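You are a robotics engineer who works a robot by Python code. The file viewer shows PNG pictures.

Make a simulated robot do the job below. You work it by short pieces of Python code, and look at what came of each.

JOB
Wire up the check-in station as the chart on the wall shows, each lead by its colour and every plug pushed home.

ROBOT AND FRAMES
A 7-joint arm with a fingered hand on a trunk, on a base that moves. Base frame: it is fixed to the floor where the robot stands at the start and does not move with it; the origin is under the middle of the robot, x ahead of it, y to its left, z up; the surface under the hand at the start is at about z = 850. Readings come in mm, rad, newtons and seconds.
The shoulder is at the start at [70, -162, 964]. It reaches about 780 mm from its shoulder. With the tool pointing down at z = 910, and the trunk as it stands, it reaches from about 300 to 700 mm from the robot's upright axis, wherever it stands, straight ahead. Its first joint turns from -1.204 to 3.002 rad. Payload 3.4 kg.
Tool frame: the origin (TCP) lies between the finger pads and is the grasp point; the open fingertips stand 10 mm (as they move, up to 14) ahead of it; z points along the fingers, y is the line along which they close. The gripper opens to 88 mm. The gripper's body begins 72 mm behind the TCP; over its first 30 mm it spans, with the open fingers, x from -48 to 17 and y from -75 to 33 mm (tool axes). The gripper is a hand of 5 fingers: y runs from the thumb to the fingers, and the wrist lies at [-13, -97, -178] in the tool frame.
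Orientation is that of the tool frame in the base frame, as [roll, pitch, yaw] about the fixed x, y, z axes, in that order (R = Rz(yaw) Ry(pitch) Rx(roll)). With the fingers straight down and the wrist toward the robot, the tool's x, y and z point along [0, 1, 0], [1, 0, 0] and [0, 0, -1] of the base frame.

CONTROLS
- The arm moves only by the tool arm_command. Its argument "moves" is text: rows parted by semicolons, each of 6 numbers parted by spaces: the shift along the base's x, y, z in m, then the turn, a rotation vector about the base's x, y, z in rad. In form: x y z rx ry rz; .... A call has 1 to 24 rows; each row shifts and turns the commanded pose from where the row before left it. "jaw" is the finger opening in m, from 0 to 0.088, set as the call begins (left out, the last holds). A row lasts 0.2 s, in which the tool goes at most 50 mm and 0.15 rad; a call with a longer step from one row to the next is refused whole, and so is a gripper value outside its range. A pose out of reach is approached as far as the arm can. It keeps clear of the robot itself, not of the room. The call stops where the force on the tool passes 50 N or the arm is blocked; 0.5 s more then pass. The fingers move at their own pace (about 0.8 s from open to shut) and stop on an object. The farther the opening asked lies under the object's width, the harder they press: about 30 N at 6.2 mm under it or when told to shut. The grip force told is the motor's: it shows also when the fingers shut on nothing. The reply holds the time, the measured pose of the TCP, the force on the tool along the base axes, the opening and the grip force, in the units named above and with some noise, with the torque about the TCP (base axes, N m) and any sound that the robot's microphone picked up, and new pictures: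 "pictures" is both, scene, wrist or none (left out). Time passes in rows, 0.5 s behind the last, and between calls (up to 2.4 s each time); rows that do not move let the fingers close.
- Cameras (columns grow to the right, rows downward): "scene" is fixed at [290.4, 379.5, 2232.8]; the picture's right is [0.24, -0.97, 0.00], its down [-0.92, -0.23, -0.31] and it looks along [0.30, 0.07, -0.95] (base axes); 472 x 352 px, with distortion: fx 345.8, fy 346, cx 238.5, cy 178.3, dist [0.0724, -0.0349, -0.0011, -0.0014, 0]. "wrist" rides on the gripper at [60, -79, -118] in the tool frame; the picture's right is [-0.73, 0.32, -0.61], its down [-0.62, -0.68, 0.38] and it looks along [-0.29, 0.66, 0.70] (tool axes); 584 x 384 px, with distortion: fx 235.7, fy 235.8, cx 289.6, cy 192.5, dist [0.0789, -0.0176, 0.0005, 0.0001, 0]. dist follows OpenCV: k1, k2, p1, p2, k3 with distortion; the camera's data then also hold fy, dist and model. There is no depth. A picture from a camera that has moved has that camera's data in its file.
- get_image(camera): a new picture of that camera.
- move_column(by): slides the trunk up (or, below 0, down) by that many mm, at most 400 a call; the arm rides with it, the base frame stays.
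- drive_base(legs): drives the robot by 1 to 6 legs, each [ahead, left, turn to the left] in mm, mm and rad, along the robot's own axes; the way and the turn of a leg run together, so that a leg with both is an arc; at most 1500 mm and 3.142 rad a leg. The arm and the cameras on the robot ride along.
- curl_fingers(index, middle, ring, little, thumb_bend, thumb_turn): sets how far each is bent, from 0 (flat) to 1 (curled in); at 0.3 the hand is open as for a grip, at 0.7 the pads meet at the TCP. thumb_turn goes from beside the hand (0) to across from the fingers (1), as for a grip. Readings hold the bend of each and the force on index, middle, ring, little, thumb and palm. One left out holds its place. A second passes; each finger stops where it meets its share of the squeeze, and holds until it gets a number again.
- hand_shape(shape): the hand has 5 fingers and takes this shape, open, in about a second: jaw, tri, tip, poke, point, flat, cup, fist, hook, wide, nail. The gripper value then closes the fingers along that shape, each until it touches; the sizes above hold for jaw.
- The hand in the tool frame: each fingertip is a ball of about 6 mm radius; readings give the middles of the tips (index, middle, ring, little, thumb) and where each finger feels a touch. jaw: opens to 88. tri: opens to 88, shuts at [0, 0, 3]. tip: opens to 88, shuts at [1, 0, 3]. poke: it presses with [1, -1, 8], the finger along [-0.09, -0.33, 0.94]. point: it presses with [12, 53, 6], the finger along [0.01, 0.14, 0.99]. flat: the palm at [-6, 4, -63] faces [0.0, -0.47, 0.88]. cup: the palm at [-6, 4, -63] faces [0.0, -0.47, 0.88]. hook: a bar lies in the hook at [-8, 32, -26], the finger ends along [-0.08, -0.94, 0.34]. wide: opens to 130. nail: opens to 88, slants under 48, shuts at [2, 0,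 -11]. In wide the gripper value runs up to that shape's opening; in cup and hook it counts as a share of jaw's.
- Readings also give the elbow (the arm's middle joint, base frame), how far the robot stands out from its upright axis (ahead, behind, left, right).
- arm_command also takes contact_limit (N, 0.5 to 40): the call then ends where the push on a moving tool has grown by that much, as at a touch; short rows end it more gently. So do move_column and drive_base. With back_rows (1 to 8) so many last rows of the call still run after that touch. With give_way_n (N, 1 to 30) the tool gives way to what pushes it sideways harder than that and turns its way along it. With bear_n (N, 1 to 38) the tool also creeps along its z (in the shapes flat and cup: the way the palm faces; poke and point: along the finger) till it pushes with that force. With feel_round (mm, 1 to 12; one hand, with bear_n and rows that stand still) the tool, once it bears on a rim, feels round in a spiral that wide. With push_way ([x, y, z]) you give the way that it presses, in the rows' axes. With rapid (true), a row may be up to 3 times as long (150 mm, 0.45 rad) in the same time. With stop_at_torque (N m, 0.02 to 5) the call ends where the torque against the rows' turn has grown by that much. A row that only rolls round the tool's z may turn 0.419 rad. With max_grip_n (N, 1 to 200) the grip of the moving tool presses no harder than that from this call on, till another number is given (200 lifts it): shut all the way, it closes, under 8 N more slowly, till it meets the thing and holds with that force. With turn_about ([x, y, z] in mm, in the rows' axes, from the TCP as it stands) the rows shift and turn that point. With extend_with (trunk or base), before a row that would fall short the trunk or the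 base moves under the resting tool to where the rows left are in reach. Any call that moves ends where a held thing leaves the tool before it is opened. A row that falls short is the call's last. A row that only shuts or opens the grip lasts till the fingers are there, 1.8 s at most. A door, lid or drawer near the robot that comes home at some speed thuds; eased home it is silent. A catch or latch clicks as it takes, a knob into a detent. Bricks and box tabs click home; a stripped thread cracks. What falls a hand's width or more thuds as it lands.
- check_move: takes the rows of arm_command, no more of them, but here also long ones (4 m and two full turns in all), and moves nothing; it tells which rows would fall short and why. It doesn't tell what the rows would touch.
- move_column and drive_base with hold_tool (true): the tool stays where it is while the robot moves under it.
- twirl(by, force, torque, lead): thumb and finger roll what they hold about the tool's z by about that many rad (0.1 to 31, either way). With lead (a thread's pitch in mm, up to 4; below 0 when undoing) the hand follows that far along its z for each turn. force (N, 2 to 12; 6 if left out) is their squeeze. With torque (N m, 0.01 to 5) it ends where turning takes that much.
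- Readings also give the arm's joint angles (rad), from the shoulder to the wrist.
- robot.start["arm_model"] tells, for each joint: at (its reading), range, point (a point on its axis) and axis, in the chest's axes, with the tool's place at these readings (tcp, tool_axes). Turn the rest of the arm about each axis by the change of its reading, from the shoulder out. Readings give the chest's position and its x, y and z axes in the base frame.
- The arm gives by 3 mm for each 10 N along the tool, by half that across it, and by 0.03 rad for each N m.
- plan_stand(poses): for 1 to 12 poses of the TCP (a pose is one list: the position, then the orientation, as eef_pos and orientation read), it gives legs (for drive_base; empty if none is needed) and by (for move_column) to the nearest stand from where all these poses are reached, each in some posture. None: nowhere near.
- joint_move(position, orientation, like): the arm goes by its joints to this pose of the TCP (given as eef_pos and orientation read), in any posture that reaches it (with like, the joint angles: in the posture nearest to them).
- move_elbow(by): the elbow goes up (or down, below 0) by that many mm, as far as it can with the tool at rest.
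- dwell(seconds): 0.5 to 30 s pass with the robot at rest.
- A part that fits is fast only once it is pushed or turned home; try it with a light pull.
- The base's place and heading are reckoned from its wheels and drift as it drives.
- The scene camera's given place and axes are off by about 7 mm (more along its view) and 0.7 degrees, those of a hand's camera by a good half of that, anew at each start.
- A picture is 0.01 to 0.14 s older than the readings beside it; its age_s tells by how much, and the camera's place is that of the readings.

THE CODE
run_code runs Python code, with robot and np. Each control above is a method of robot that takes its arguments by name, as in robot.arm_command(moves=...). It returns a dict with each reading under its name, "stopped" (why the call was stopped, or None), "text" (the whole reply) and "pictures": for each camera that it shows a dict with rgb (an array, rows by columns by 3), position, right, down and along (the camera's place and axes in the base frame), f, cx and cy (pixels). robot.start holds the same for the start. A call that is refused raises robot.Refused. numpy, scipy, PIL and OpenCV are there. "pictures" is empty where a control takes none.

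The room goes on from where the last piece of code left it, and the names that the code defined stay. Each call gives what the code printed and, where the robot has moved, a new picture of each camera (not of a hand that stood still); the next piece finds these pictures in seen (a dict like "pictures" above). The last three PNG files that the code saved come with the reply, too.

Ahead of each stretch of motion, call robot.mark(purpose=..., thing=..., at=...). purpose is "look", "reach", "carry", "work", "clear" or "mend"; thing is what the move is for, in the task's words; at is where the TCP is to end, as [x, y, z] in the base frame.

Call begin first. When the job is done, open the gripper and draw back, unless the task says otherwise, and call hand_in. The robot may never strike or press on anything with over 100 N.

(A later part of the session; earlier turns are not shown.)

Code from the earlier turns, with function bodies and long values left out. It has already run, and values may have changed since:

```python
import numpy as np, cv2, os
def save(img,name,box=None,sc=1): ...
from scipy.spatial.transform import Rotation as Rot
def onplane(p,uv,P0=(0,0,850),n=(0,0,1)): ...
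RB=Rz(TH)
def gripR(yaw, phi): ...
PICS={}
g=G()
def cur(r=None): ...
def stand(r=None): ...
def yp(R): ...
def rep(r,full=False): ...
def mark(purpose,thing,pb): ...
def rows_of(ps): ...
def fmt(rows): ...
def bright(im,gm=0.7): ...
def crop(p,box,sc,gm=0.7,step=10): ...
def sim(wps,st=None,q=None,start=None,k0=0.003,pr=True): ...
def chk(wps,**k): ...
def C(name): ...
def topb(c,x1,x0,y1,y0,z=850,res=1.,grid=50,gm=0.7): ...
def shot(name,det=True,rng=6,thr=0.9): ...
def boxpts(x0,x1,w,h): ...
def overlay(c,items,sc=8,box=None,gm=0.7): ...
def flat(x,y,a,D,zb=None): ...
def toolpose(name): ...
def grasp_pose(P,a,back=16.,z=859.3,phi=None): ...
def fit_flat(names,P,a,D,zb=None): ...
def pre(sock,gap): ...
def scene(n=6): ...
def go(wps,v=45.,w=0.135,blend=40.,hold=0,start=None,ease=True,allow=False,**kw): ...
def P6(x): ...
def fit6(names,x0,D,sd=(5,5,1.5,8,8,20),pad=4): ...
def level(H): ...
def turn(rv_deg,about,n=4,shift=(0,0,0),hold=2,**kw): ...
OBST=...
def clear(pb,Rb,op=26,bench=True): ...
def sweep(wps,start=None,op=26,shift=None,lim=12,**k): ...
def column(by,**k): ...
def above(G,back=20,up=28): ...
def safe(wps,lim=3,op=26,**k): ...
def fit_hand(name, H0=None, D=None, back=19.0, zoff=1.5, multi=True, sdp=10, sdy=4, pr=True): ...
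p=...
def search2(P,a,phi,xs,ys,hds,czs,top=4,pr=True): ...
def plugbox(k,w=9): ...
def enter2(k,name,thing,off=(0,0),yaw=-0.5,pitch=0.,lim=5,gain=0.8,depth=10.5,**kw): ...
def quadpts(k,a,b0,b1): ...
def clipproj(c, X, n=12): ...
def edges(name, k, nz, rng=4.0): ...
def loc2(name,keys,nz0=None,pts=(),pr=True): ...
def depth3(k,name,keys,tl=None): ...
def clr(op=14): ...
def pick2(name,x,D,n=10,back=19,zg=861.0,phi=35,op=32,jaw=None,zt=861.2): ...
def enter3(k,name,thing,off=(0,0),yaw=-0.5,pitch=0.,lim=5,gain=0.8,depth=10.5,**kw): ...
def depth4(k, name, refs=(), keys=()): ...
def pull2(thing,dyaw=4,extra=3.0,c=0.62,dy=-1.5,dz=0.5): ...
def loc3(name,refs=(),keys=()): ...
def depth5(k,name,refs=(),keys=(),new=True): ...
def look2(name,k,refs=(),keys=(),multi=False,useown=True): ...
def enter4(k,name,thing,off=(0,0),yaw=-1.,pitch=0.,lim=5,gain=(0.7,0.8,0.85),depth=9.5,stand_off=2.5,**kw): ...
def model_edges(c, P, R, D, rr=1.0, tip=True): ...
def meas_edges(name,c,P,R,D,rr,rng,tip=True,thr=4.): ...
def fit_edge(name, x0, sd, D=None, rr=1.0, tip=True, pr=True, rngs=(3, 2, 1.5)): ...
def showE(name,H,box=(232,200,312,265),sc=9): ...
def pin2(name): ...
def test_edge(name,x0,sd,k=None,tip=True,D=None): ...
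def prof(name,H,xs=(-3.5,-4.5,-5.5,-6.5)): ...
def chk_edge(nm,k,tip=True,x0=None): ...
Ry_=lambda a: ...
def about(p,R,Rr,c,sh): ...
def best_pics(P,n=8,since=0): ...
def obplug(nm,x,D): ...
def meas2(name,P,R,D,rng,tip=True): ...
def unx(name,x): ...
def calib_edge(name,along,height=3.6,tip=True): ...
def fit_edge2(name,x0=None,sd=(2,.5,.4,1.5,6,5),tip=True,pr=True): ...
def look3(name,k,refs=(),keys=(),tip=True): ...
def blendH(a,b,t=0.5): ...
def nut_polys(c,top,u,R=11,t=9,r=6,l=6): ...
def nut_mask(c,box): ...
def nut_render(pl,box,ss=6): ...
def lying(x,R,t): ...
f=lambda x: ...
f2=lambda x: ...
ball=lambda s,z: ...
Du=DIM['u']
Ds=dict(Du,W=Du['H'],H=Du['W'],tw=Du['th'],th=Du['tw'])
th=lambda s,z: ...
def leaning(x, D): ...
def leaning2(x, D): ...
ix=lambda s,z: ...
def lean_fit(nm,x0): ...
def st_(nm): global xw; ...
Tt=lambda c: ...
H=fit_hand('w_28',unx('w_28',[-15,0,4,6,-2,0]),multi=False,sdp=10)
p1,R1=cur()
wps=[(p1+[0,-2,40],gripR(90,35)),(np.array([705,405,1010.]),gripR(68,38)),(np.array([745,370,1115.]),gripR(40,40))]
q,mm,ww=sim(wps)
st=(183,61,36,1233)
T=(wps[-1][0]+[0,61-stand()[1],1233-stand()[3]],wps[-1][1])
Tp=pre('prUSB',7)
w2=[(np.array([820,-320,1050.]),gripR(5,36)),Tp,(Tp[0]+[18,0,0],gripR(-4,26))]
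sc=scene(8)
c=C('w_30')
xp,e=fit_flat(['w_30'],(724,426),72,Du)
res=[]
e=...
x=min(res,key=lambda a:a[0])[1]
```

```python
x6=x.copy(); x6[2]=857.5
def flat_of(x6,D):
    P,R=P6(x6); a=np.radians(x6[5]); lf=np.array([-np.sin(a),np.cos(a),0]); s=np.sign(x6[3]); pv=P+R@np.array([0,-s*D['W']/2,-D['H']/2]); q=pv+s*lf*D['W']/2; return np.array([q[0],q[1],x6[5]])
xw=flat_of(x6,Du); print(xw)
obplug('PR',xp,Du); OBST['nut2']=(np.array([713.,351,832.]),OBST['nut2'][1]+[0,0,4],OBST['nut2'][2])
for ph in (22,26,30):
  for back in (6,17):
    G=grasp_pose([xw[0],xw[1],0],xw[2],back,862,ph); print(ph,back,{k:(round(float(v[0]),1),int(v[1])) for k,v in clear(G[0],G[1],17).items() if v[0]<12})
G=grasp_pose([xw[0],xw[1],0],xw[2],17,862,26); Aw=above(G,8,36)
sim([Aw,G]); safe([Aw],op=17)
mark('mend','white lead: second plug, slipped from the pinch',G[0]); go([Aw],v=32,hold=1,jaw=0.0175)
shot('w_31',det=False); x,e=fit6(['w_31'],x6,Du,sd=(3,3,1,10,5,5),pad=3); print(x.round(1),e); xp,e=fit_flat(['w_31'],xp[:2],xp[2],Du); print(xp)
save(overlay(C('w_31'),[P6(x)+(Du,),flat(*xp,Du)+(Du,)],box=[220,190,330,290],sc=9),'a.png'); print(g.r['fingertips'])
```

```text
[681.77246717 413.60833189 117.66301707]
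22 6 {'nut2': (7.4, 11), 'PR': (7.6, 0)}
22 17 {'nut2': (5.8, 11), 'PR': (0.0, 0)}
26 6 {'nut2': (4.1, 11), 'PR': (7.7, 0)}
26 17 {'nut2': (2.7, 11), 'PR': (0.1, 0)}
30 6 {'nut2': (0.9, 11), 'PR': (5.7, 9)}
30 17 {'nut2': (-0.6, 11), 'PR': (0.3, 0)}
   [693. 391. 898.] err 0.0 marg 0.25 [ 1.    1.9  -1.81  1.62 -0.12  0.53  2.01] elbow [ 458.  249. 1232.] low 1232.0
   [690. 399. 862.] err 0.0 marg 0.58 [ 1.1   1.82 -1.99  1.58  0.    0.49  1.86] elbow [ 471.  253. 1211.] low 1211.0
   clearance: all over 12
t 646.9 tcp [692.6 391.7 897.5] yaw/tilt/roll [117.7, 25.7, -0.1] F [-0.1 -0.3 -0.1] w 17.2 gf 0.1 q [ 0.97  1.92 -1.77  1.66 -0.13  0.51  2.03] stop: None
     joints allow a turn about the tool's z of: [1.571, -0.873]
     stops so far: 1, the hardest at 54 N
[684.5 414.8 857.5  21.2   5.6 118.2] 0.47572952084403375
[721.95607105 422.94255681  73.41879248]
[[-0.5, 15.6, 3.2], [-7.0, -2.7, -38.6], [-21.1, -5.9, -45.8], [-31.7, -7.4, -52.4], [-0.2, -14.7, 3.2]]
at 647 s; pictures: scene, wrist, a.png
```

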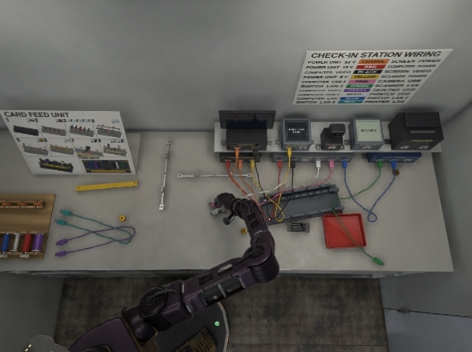

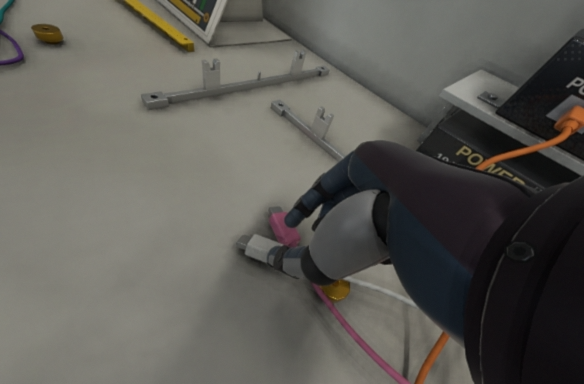

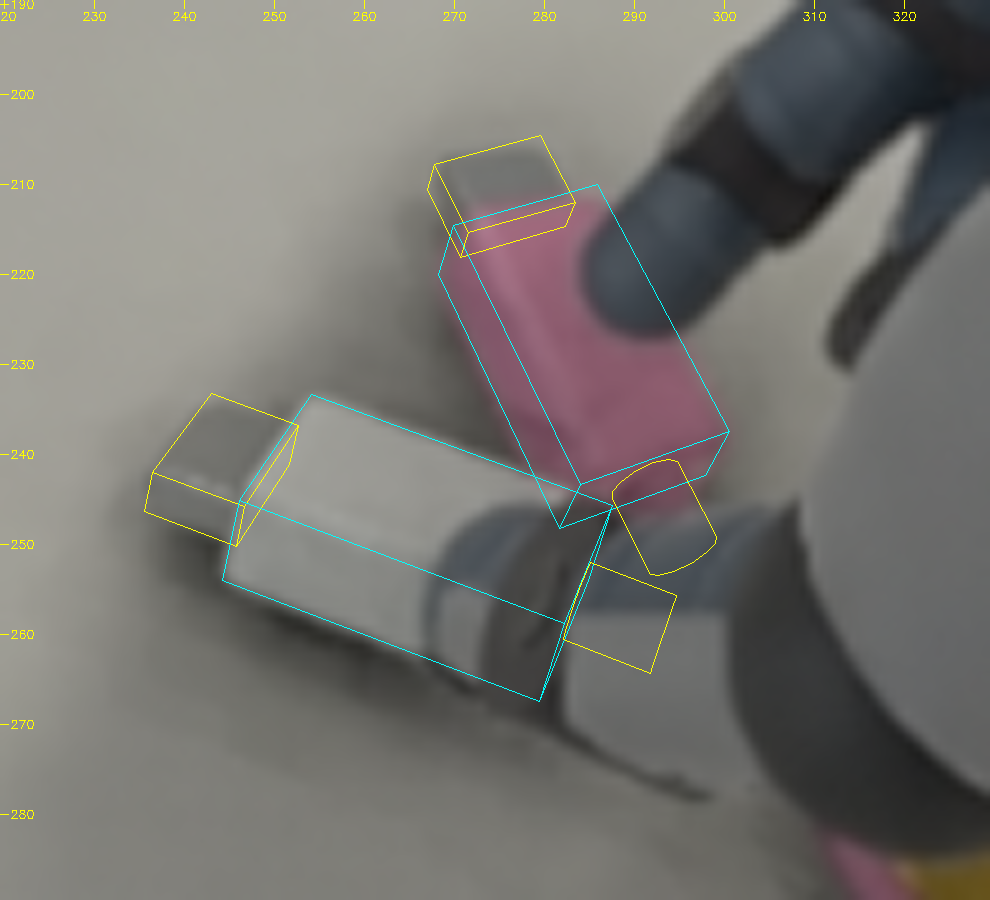

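```python
xw=flat_of(x,Du); a=np.radians(xw[2]); dd=np.array([np.cos(a),np.sin(a),0]); rr=np.array([dd[1],-dd[0],0]); Rg=gripR(xw[2],26); tt=np.array([-0.2,-14.7,3.2]); o=np.array([xw[0],xw[1],0])
TH=lambda lat,back,z:(o+rr*lat-dd*back+[0,0,z]-Rg@tt,Rg)
obplug('PR',xp,Du); t0=toolpose('w_31')
pts=[TH(-5.7,7,882),TH(-5.7,7,874),TH(-8.2,7,871),TH(-10.5,7,868.5),TH(-12.5,7.5,866),TH(-14,9,863),TH(-14.8,12,860.5),TH(-15,16.5,859.8)]
sweep(pts,start=t0,op=17,blend=1)
ps=[(t0[0],Rot.from_matrix(t0[1])),((t0[0]+pts[0][0])/2,Rot.from_matrix(Rg))]+[(p,Rot.from_matrix(R)) for p,R in pts]
r=rep(robot.arm_command(moves=fmt(rows_of(ps)+[np.zeros(6)]),contact_limit=4)); print(r['finger forces']); st_('w_32')
```

```text
clearance: {'nut2': (3, 11, [691.0, 397.0, 863.0]), 'PR': (-1, 0, [691.0, 397.0, 863.0])}
t 649.8 tcp [691.4 397.5 862.9] yaw/tilt/roll [118.2, 26.0, 0.3] F [-0.5 -1.   0.1] w 17.1 gf 0.1 q [ 1.04  1.84 -1.92  1.61 -0.03  0.48  1.89] stop: None
     joints allow a turn about the tool's z of: [1.571, -0.873]
     stops so far: 1, the hardest at 54 N
[0.2, 0.0, 0.1, 0.0, 0.1, 0.1]
  plug [683.2 412.5 130.7] 1.13 index [12.2, -18.6, 859.6] thumb [-17.3, -11.8, 859.9] touch []
at 650 s; pictures: scene, wrist, a.png
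```

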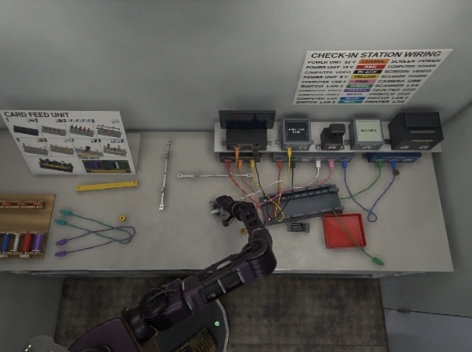

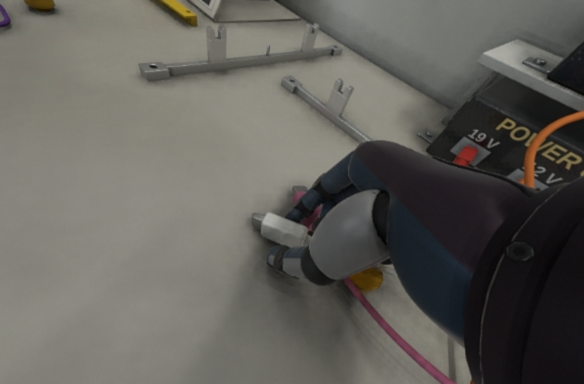

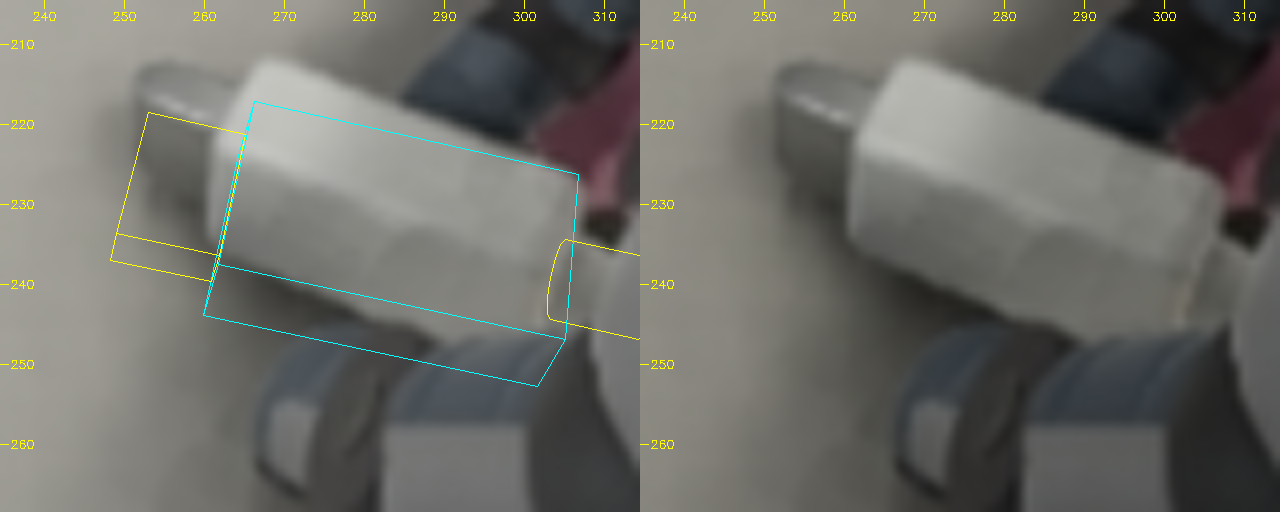

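```python
c=C('w_32'); res=[]
for roll in (50,70,90,110):
    x,e=fit6(['w_32'],np.r_[687.5,413,859,roll,3,118],Du,sd=(4,4,1,25,6,8),pad=3); P,R=P6(x); low=(boxpts(-Du['L'],0,Du['W'],Du['H'])@R.T+P)[:,2].min(); res.append((e,x)); print(x.round(1),round(e,3),'low %.1f'%low)
x=min(res,key=lambda a:a[0])[1]
save(overlay(c,[P6(x)+(Du,),flat(*xp,Du)+(Du,)],box=[235,175,335,275],sc=9),'a.png'); save(cv2.resize(bright(c['rgb'],0.8)[170:330,230:440],None,fx=6,fy=6,interpolation=cv2.INTER_CUBIC),'b.png')
```

```text
[ 6.890e+02  4.081e+02  8.592e+02  5.670e+01 -2.000e-01  1.193e+02] 0.901 low 850.0
[688.5 407.7 859.1  85.    1.2 124.8] 0.721 low 850.8
[6.886e+02 4.078e+02 8.591e+02 8.470e+01 7.000e-01 1.245e+02] 0.721 low 850.7
[6.884e+02 4.079e+02 8.591e+02 8.610e+01 8.000e-01 1.251e+02] 0.732 low 850.8
at 650 s; pictures: a.png, b.png
```

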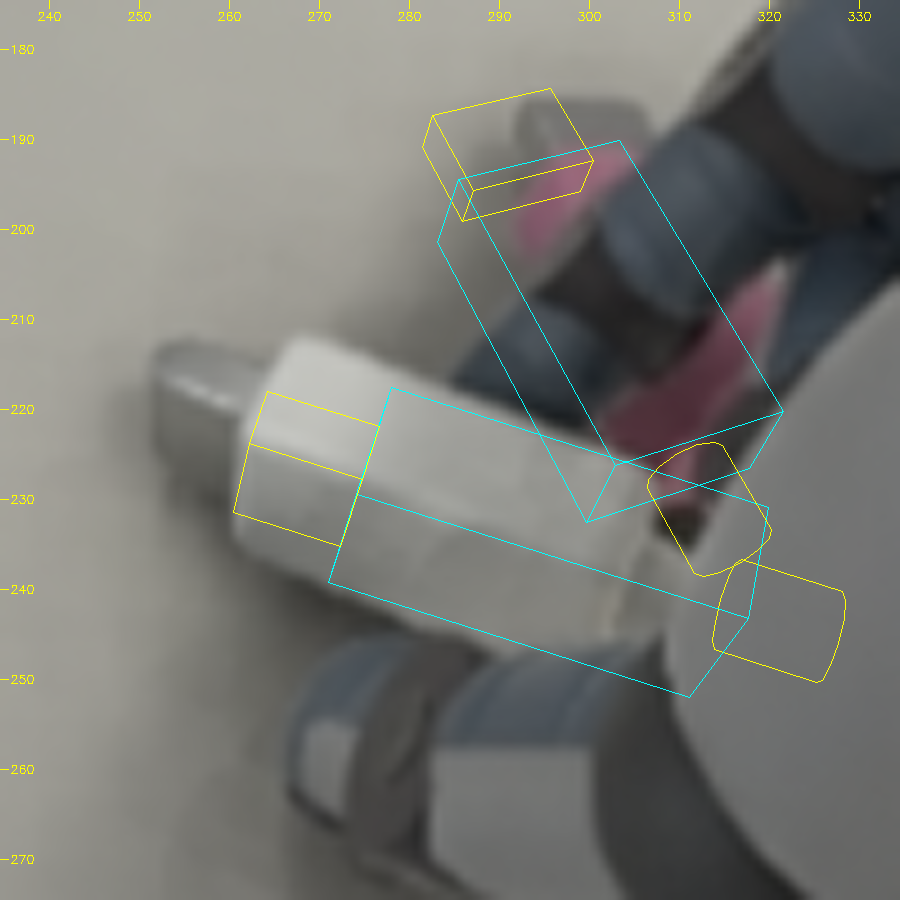

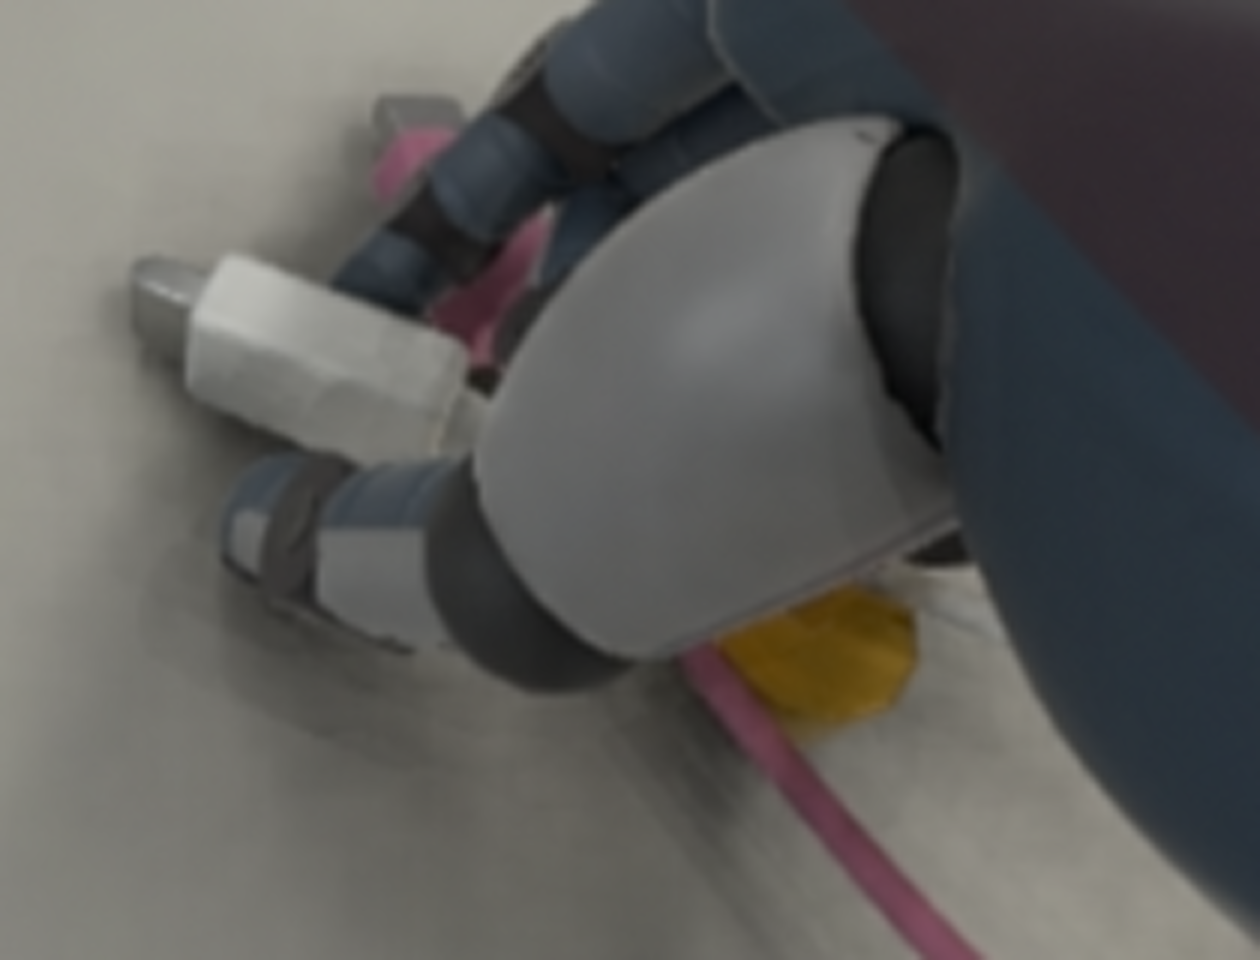

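```python
q=onplane(c,[[265.5,217],[304,229]],866.6); print(q)
xs_,e=fit_flat(['w_32'],q[0,:2],120,Ds); print(xs_,e)
p_,R_=toolpose('w_32'); a=np.radians(xs_[2]); dd=np.array([np.cos(a),np.sin(a),0]); rr=np.array([dd[1],-dd[0],0]); o=np.array([xs_[0],xs_[1],0])
for i in (0,4): t=p_+R_@np.array(g.r['fingertips'][i])-o; print(round(t@rr,1),round(t@dd,1),round(t[2],1))
save(overlay(c,[flat(*xs_,Ds)+(Ds,)],box=[235,185,335,275],sc=9),'a.png')
```

```text
[[685.48315733 415.3841485  866.6       ]
 [700.88682495 393.60707277 866.6       ]]
[684.3391436 416.0281904 121.5646808] 0.8934629695839836
12.2 -18.8 859.6
-18.1 -16.8 859.9
at 650 s; pictures: a.png
```

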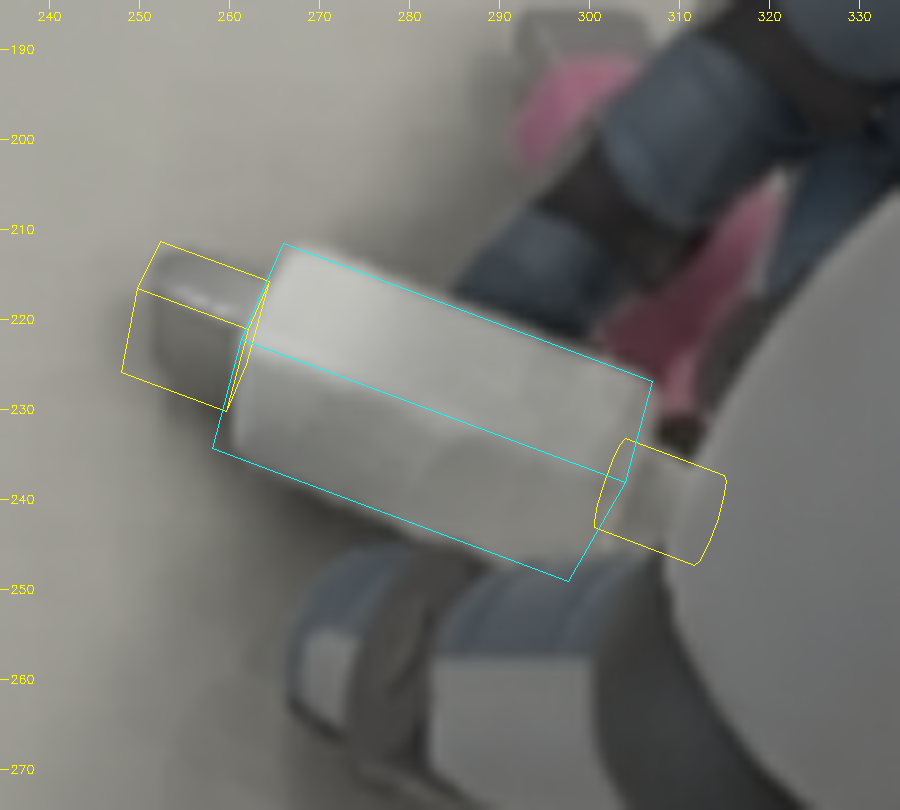

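```python
Rg=gripR(121,26); tt=np.array([-0.2,-13.8,3.2]); TH=lambda lat,back,z:(o+rr*lat-dd*back+[0,0,z]-Rg@tt,Rg)
t0=(p_,R_); pts=[TH(-17.5,16.5,870),TH(-15,16,879.5),TH(0,15.5,880.5),TH(12,15.5,879),TH(14,15.5,871.5)]
ps=[(t0[0],Rot.from_matrix(t0[1]))]+[(p,Rot.from_matrix(R)) for p,R in pts]
mark('mend','white lead: tip the second plug flat and catch it',TH(-26.5,16,860)[0])
r=rep(robot.arm_command(moves=fmt(rows_of(ps))))
pts2=[TH(14,15.5,871.5),TH(10,15.5,870.7),TH(6,15.5,872),TH(1.5,15.5,873.3),TH(-3.5,15.5,874),TH(-8.5,15.5,873.8),TH(-13,15.5,872.6),TH(-16.5,15.5,871),TH(-19,15.5,869.6)]
r=rep(robot.arm_command(moves=fmt(rows_of([(p,Rot.from_matrix(R)) for p,R in pts2])+[np.zeros(6)]),jaw=0.0145,contact_limit=4)); print(r['finger forces'],r['fingertips'][0],r['fingertips'][4])
xw=np.r_[(o-rr*12.5)[:2],121.]; st_('w_33')
```

```text
t 651.1 tcp [716.3 414.8 874.6] yaw/tilt/roll [120.8, 25.9, -0.0] F [-0.3 -0.4 -0.2] w 17.1 gf 0.1 q [ 0.95  1.78 -1.75  1.56 -0.12  0.52  2.  ] stop: None
     joints allow a turn about the tool's z of: [1.396, -0.873]
     stops so far: 1, the hardest at 54 N
t 653.3 tcp [688.5 399.  874. ] yaw/tilt/roll [120.8, 25.8, -0.0] F [-0.2  0.8  0.9] w 12.7 gf 0.0 q [ 0.99  1.87 -1.84  1.63 -0.07  0.52  1.92] stop: None
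     touch: [-, -, -, -, [-4.1, -15.9, 10.4]]
     joints allow a turn about the tool's z of: [1.571, -0.873]
     stops so far: 1, the hardest at 54 N
[0.1, 0.0, 0.1, 0.0, 1.7, 0.0] [-0.4, 13.0, 4.0] [1.6, -14.7, 2.6]
  plug [674.1 409.8 130.7] 0.86 index [16.4, -18.6, 870.2] thumb [-10.7, -12.7, 872.3] touch [[-12.1, -14.2, 862.8]]
at 653 s; pictures: scene, wrist, a.png
```

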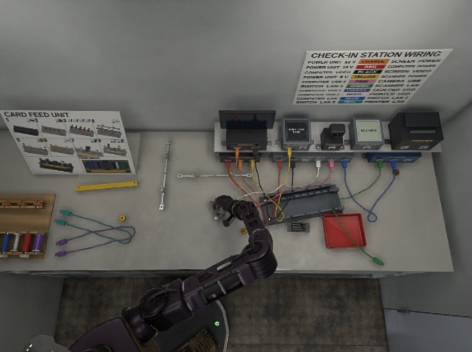

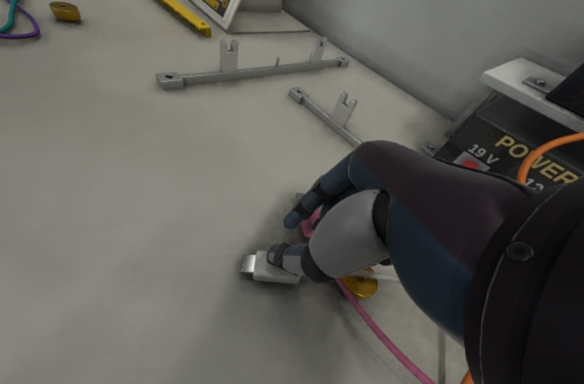

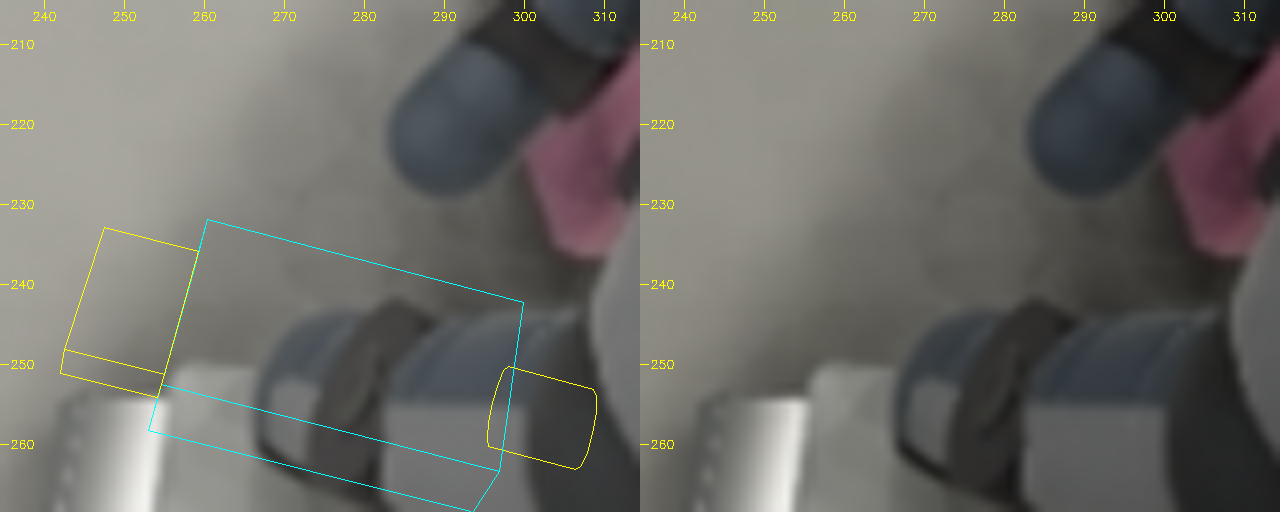

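```python
c=C('w_33'); q=onplane(c,[[255.5,263],[298,264]],861); print(q,np.degrees(np.arctan2(*(q[0]-q[1])[1::-1])))
res=[]
for pit in (0,8):
    x,e=fit6(['w_33'],np.r_[q[0,0],q[0,1],856,0,pit,140],Du,sd=(4,4,1,10,6,8),pad=3); P,R=P6(x); low=(boxpts(-Du['L'],0,Du['W'],Du['H'])@R.T+P)[:,2].min(); res.append((e,x)); print(x.round(1),round(e,3),'low %.1f'%low)
x=min(res,key=lambda a:a[0])[1]; P,R=P6(x); p_,R_=toolpose('w_33')
for t in (g.r['fingertips'][0],g.r['fingertips'][4],g.r['touch'][4]): print((R.T@(p_+R_@np.array(t)-P)).round(1))
save(overlay(c,[P6(x)+(Du,)],box=[230,205,330,300],sc=9),'a.png'); save(cv2.resize(bright(c['rgb'],0.8)[170:330,220:430],None,fx=6,fy=6,interpolation=cv2.INTER_CUBIC),'b.png')
```

```text
[[664.17785085 398.20052454 861.        ]
 [686.98880004 381.53222827 861.        ]] 143.8438507194423
[665.5 398.5 855.5  -1.5   1.1 138.7] 1.112 low 850.8
[667.4 397.  856.   -1.8  35.2 126.8] 1.107 low 852.2
[-17.3 -30.9   4.1]
[-15.2  -3.6   9. ]
[-11.   -2.    0.4]
at 653 s; pictures: a.png, b.png
```

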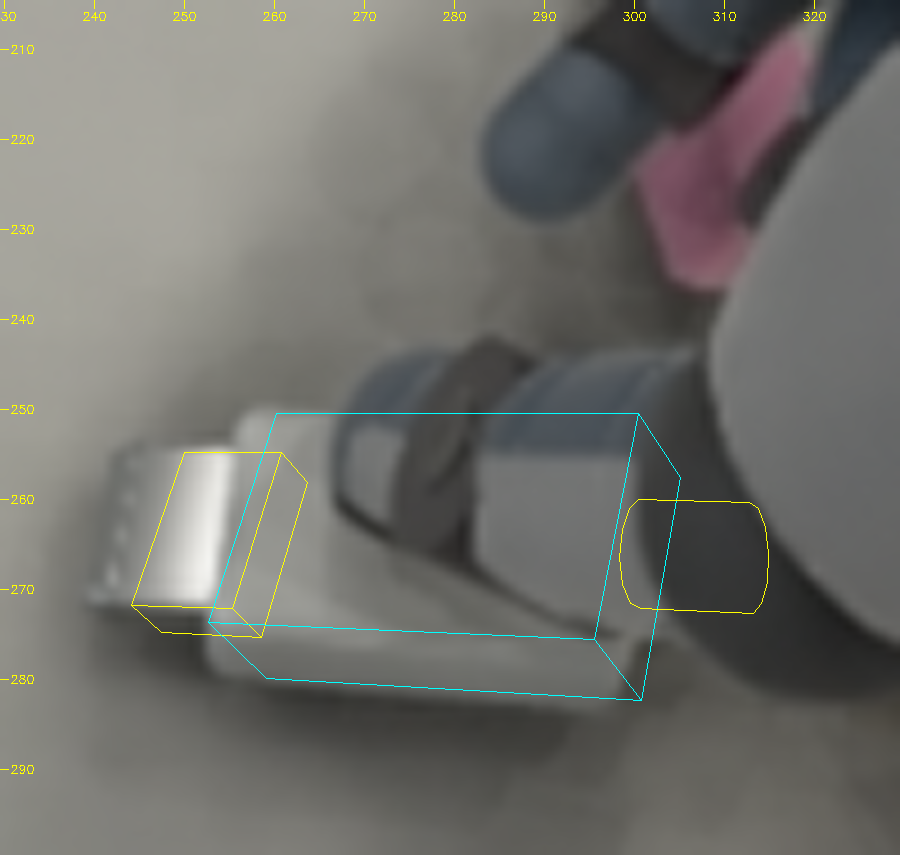

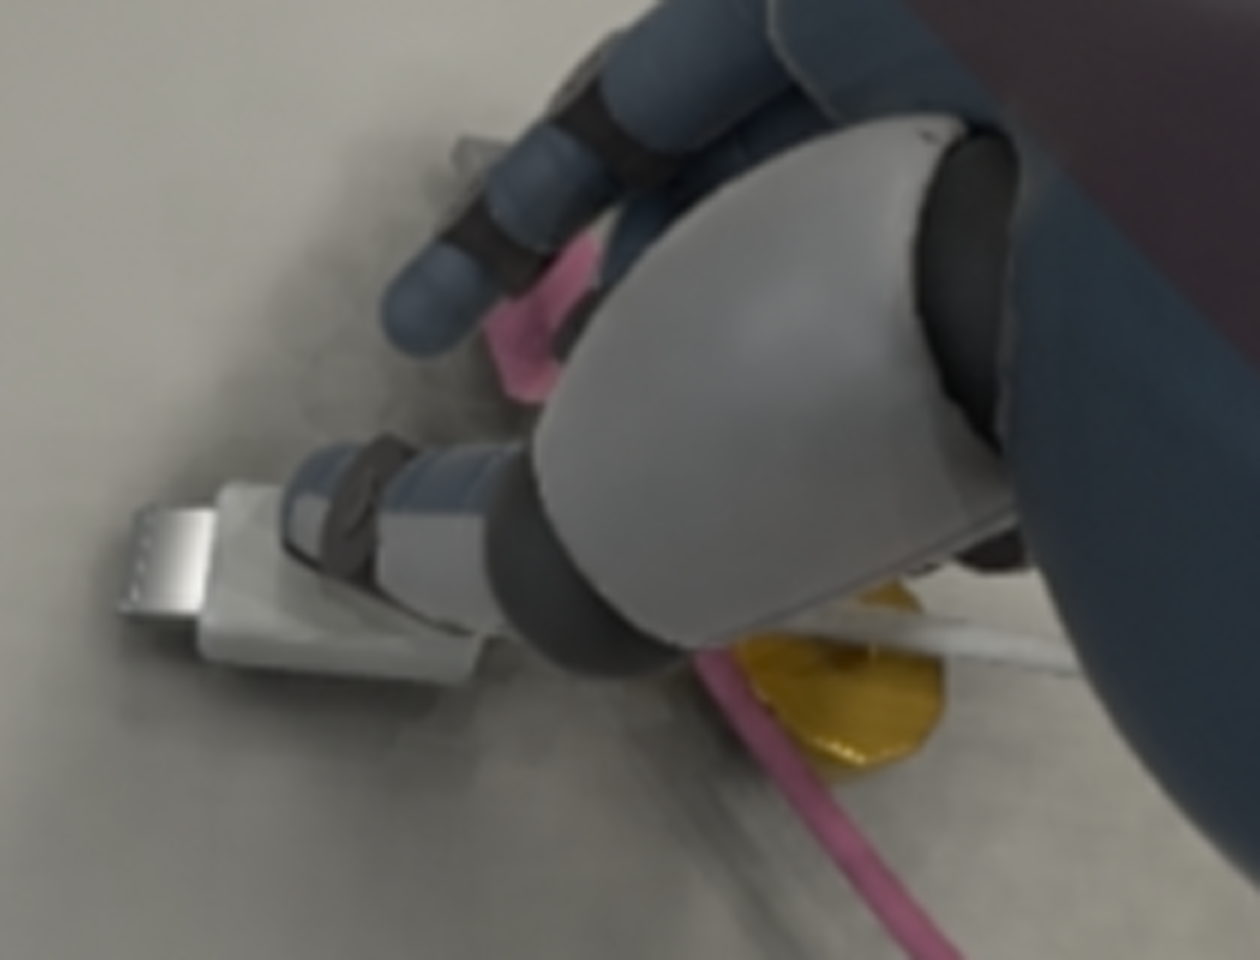

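```python
x=res[0][1]; xw=np.array([x[0],x[1],x[5]]); p_,R_=cur(); ct=p_+R_@np.array(g.r['fingertips'][4])
r=turn([0,0,9],ct,n=3,shift=(0,0,2.6),hold=1); st_('w_34')
c=C('w_34')
for roll in (0,20):
    x,e=fit6(['w_34'],np.r_[xw[0],xw[1],856,roll,1,xw[2]],Du,sd=(3,3,1,15,3,5),pad=3); print(x.round(1),round(e,3))
save(np.hstack([overlay(c,[P6(x)+(Du,)],box=[230,215,320,300],sc=8),crop(c,[230,215,320,300],8,0.9)]),'a.png')
```

```text
t 655.2 tcp [686.  400.3 875.2] yaw/tilt/roll [129.8, 26.0, -0.2] F [-0.8  0.4  0.6] w 13.5 gf 0.1 q [ 0.96  1.82 -1.79  1.54 -0.14  0.67  1.89] stop: None
     joints allow a turn about the tool's z of: [1.571, -0.698]
     stops so far: 1, the hardest at 54 N
    [0.0, 0.0, 0.0, 0.0, 0.1, 0.0] [-0.4, 13.0, 4.0] [-0.7, -14.2, 3.2] M [-0.012 -0.008  0.   ]
  plug [664.8 401.3 138.1] 0.88 index [27.6, -17.3, 871.4] thumb [0.6, -14.0, 871.9] touch []
[664.5 400.8 856.3  12.1   5.2 137.8] 0.891
[664.2 400.7 857.3  31.7   2.9 137. ] 0.882
at 655 s; pictures: scene, wrist, a.png
```

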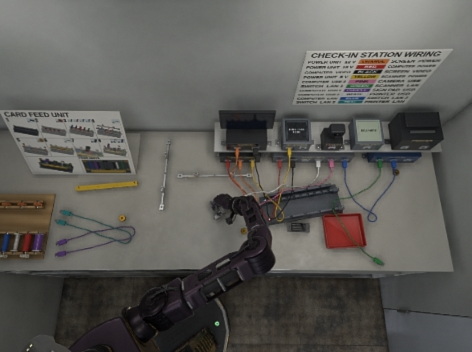

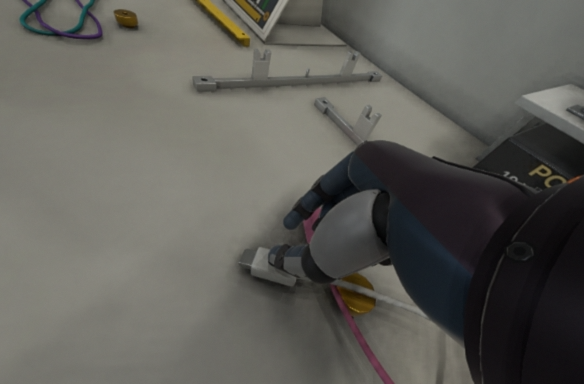

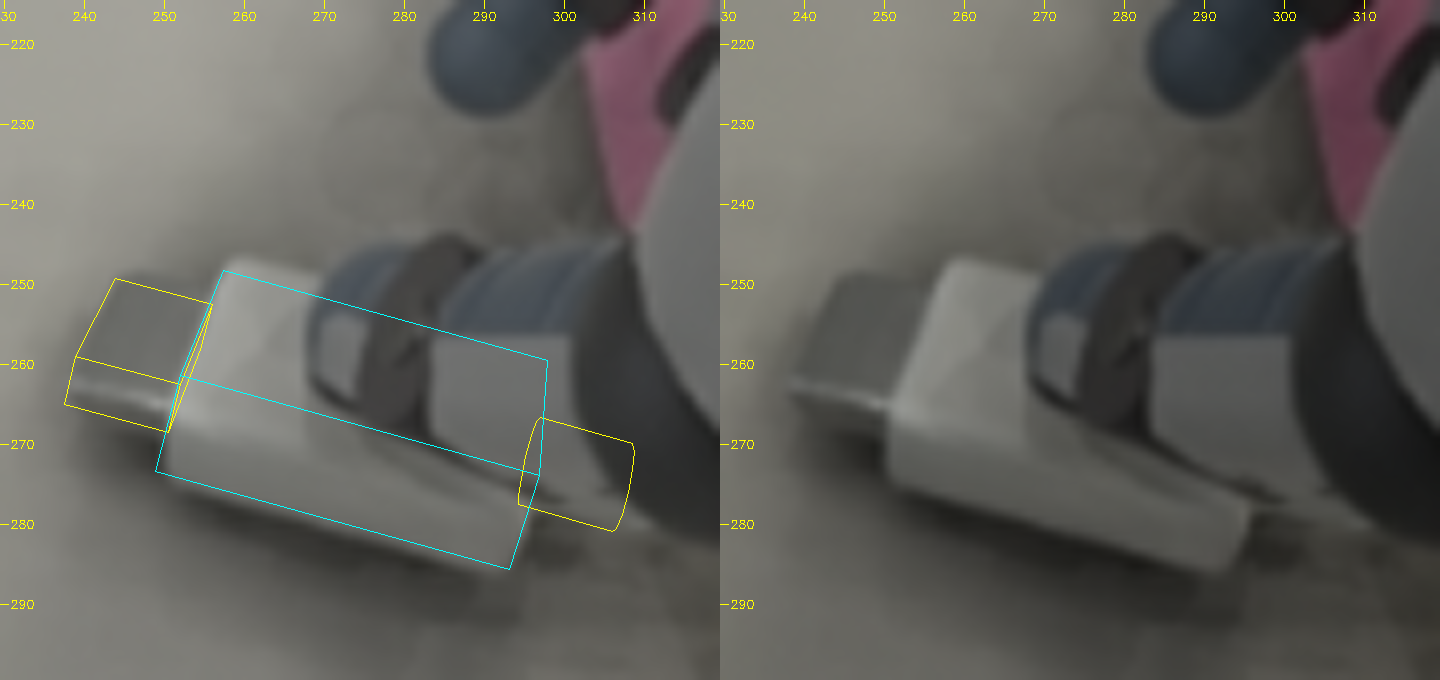

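```python
a=np.radians(138); dd=np.array([np.cos(a),np.sin(a),0]); rr=np.array([dd[1],-dd[0],0])
p_,R_=cur(); ct=p_+R_@np.array(g.r['fingertips'][4])
r=turn([0,0,8],ct,n=4,shift=-rr*9-dd*1.5+[0,0,1.0],hold=1,contact_limit=3); st_('w_35')
def six(nm,rolls=(0,20)):
    c=C(nm); res=[]
    for roll in rolls:
        x,e=fit6([nm],np.r_[xw[0],xw[1],856,roll,2,xw[2]],Du,sd=(3,3,1.5,15,4,5),pad=3); print('  ',x.round(1),round(e,3)); res.append((e,x))
    x=res[0][1]; save(np.hstack([overlay(c,[P6(x)+(Du,)],box=[230,205,320,290],sc=8),crop(c,[230,205,320,290],8,0.9)]),'a.png'); return x
x=six('w_35')
```

```text
t 656.8 tcp [679.6 396.1 876.4] yaw/tilt/roll [138.0, 26.2, -0.4] F [-0.5 -1.1  0.7] w 13.1 gf 0.1 q [ 0.96  1.79 -1.78  1.47 -0.19  0.82  1.82] stop: None
     joints allow a turn about the tool's z of: [1.745, -0.524]
     stops so far: 1, the hardest at 54 N
    [0.0, 0.0, 0.0, 0.0, 0.2, 0.0] [-0.4, 13.0, 4.0] [0.0, -14.3, 2.4] M [ 0.02  -0.004  0.01 ]
  plug [668.4 404.2 135.3] 0.59 index [15.6, -12.8, 872.9] thumb [-11.7, -14.5, 874.3] touch []
   [668.5 404.3 855.5  19.8   4.2 133.7] 0.52
   [668.4 404.2 855.8  19.9   4.1 133.8] 0.511
at 657 s; pictures: scene, wrist, a.png
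```

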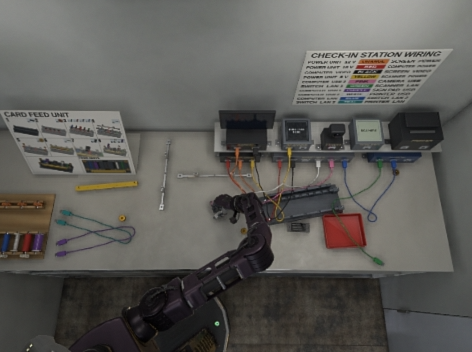

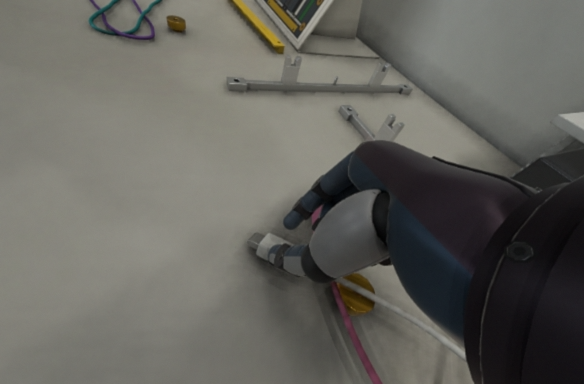

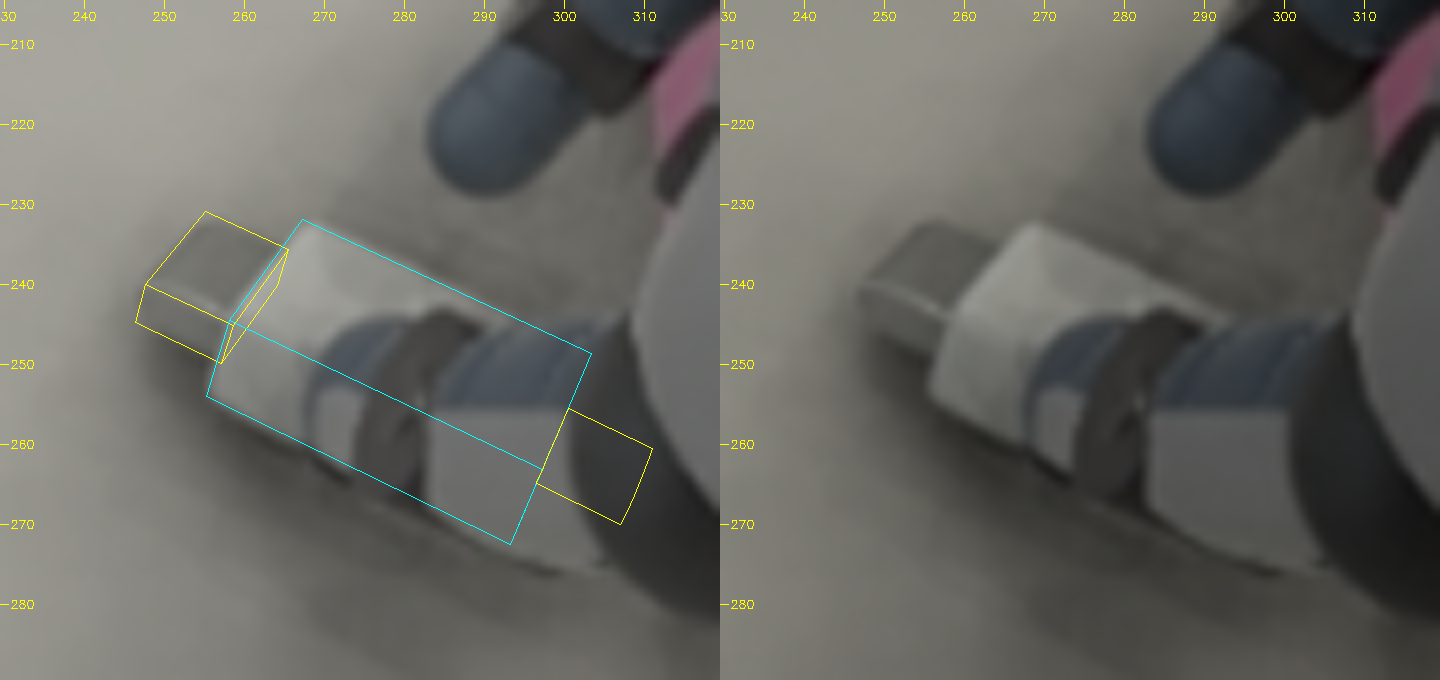

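```python
x[2]=857.0; P,R=P6(x); a=np.radians(x[5]); dd=np.array([np.cos(a),np.sin(a),0]); rr=np.array([dd[1],-dd[0],0])
cen=P-dd*17; Rl=Rot.from_rotvec(np.radians(10)*dd).as_matrix()@gripR(x[5],23); print(yp(Rl))
mt=np.array([-0.3,0,3.2]); G=(np.array([cen[0],cen[1],863.0])+rr*0.8-Rl@mt,Rl); t0=toolpose('w_35')
print((G[0]+Rl@np.array([-0.4,16,3.4])).round(1),(G[0]+Rl@np.array([0,-16,3.0])).round(1))
OBST.pop('PR',None); wps=[(G[0]+[0,0,9],Rl),G]; sweep(wps,start=t0,op=19,blend=2); print(chk(wps))
mark('mend','white lead: second plug, grip it anew',G[0])
r=go(wps,v=5,w=0.05,blend=2,start=t0,hold=1,jaw=0.0195,contact_limit=4); print(r['finger forces']); st_('w_36'); x=six('w_36',(20,))
```

```text
(np.float64(133.7), np.float64(22.7), np.float64(10.0))
[692.2 403.4 860. ] [669.3 381.9 866.1]
   clearance: {'nut2': (9, 11, [682.0, 392.0, 866.0])}
every row is in reach
t 658.7 tcp [682.7 391.3 865.6] yaw/tilt/roll [133.6, 22.7, 10.0] F [-0.  -0.2 -0.3] w 17.2 gf 0.0 q [ 0.8   1.79 -1.6   1.53 -0.46  0.7   2.17] stop: None
     joints allow a turn about the tool's z of: [0.349, -0.698]
     stops so far: 1, the hardest at 54 N
[0.0, 0.1, 0.0, 0.1, 0.0, 0.1]
  plug [668.  402.3  97.9] 0.87 index [24.5, -3.6, 858.8] thumb [-0.5, -21.9, 866.0] touch []
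   [668.3 405.5 855.7  50.1   2.6  86.5] 0.672
at 659 s; pictures: scene, wrist, a.png
```

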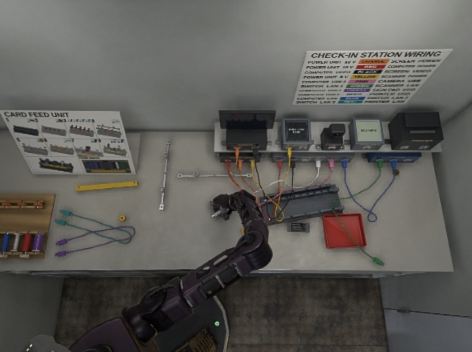

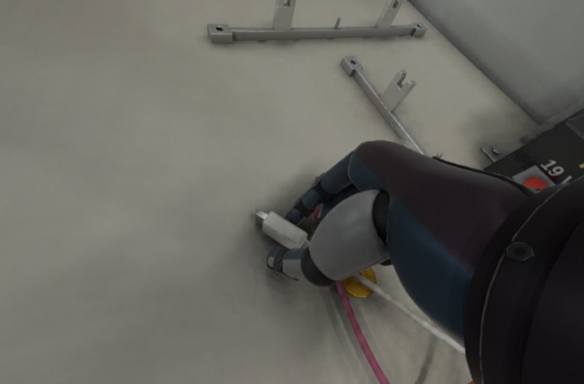

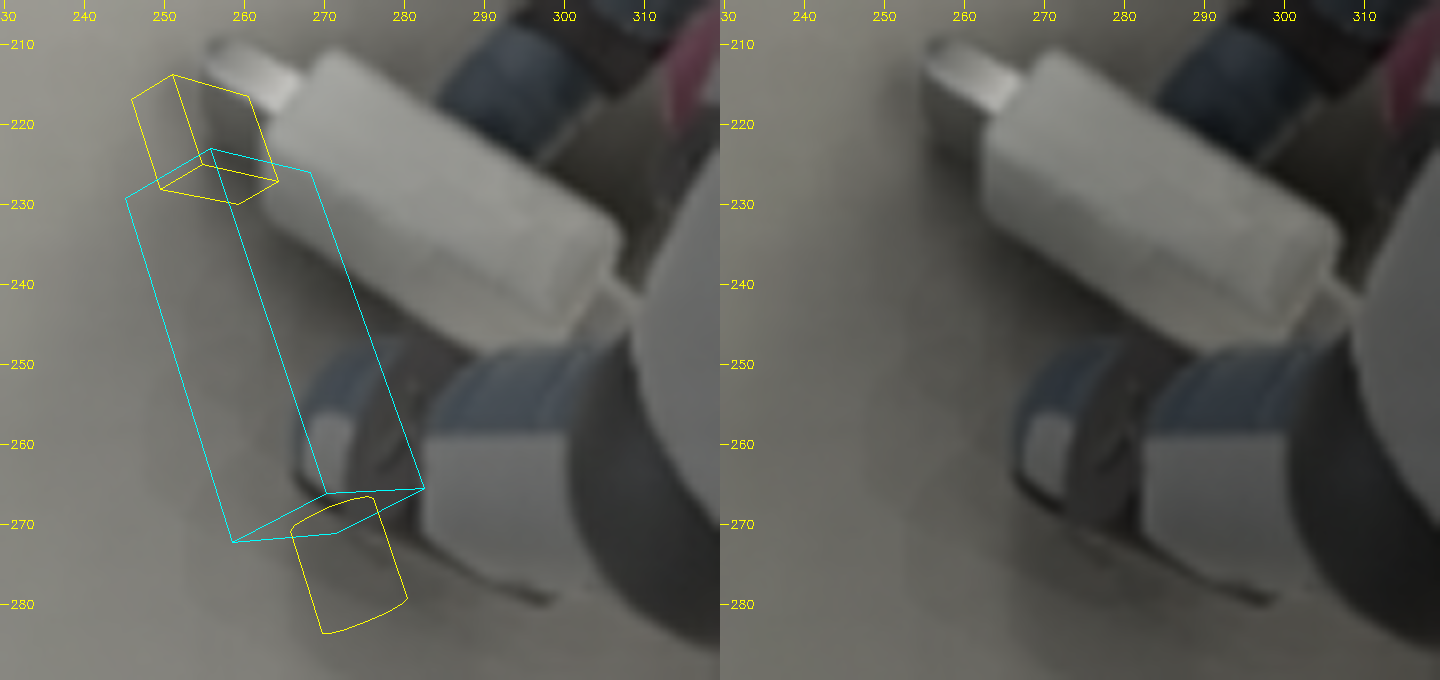

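```python
print(cur(), yp() if True else '')
print(stand())
sc=scene(3)
save(topb(sc,1000,460,560,-520,res=1.0),'a.png')
p=shot('w_37',det=False)
save(bright(p['rgb'],0.8),'b.png',sc=2)
save(crop(C('w_37'),[215,185,335,281],8,0.9),'c.png')
print({k:g.r[k] for k in ['fingertips','finger forces','gripper_force']})
```

```text
Traceback (most recent call last):
  File "code396", line 1, in <module>
    print(cur(), yp() if True else '')
                 ~~^^
TypeError: yp() missing 1 required positional argument: 'R'
at 659 s; pictures: none, as the robot has not moved
```

```python
print(cur(), yp(cur()[1]))
print(stand())
sc=scene(3)
save(topb(sc,1000,460,560,-520,res=1.0),'a.png')
p=shot('w_37',det=False)
save(bright(p['rgb'],0.8),'b.png',sc=2)
save(crop(C('w_37'),[215,185,335,281],8,0.9),'c.png')
print({k:g.r[k] for k in ['fingertips','finger forces','gripper_force']})
```

```text
(array([682.70885333, 391.25258724, 865.6       ]), array([[-0.58556478,  0.71278832, -0.38606567],
       [ 0.71296949,  0.6794855 ,  0.17312989],
       [ 0.38573099, -0.17387428, -0.9060791 ]])) (np.float64(133.6), np.float64(22.7), np.float64(10.0))
Traceback (most recent call last):
  File "code397", line 2, in <module>
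    print(stand())
          ~~~~~^^
  File "code10", line 16, in stand
    r=r or g.r; x,y,h=r['robot x, y, heading']; p=o2b([x,y,0]); return (p[0],p[1],np.degrees(h-TH+g.dth),r['chest position'][2])
                                                                                             ~^~~
TypeError: unsupported operand type(s) for -: 'float' and 'function'
at 659 s; pictures: none, as the robot has not moved
```

```python
TH=float(np.arctan2(RB[1,0],RB[0,0]))
print(stand())
sc=scene(3)
save(topb(sc,1000,460,560,-520,res=1.0),'a.png')
p=shot('w_37',det=False)
save(bright(p['rgb'],0.8),'b.png',sc=2)
save(crop(C('w_37'),[215,185,335,281],8,0.9),'c.png')
print({k:g.r[k] for k in ['fingertips','finger forces','gripper_force']})
```

```text
(np.float64(183.7053473775829), np.float64(621.3742747217664), np.float64(35.77509900644948), 1188.2)
{'fingertips': [[-0.4, 15.4, 4.5], [-6.3, -2.3, -40.2], [-21.0, -5.3, -46.4], [-31.7, -7.4, -52.4], [0.0, -16.4, 2.9]], 'finger forces': [0.0, 0.1, 0.0, 0.1, 0.0, 0.1], 'gripper_force': 0.0}
at 659 s; pictures: a.png, b.png, c.png
```

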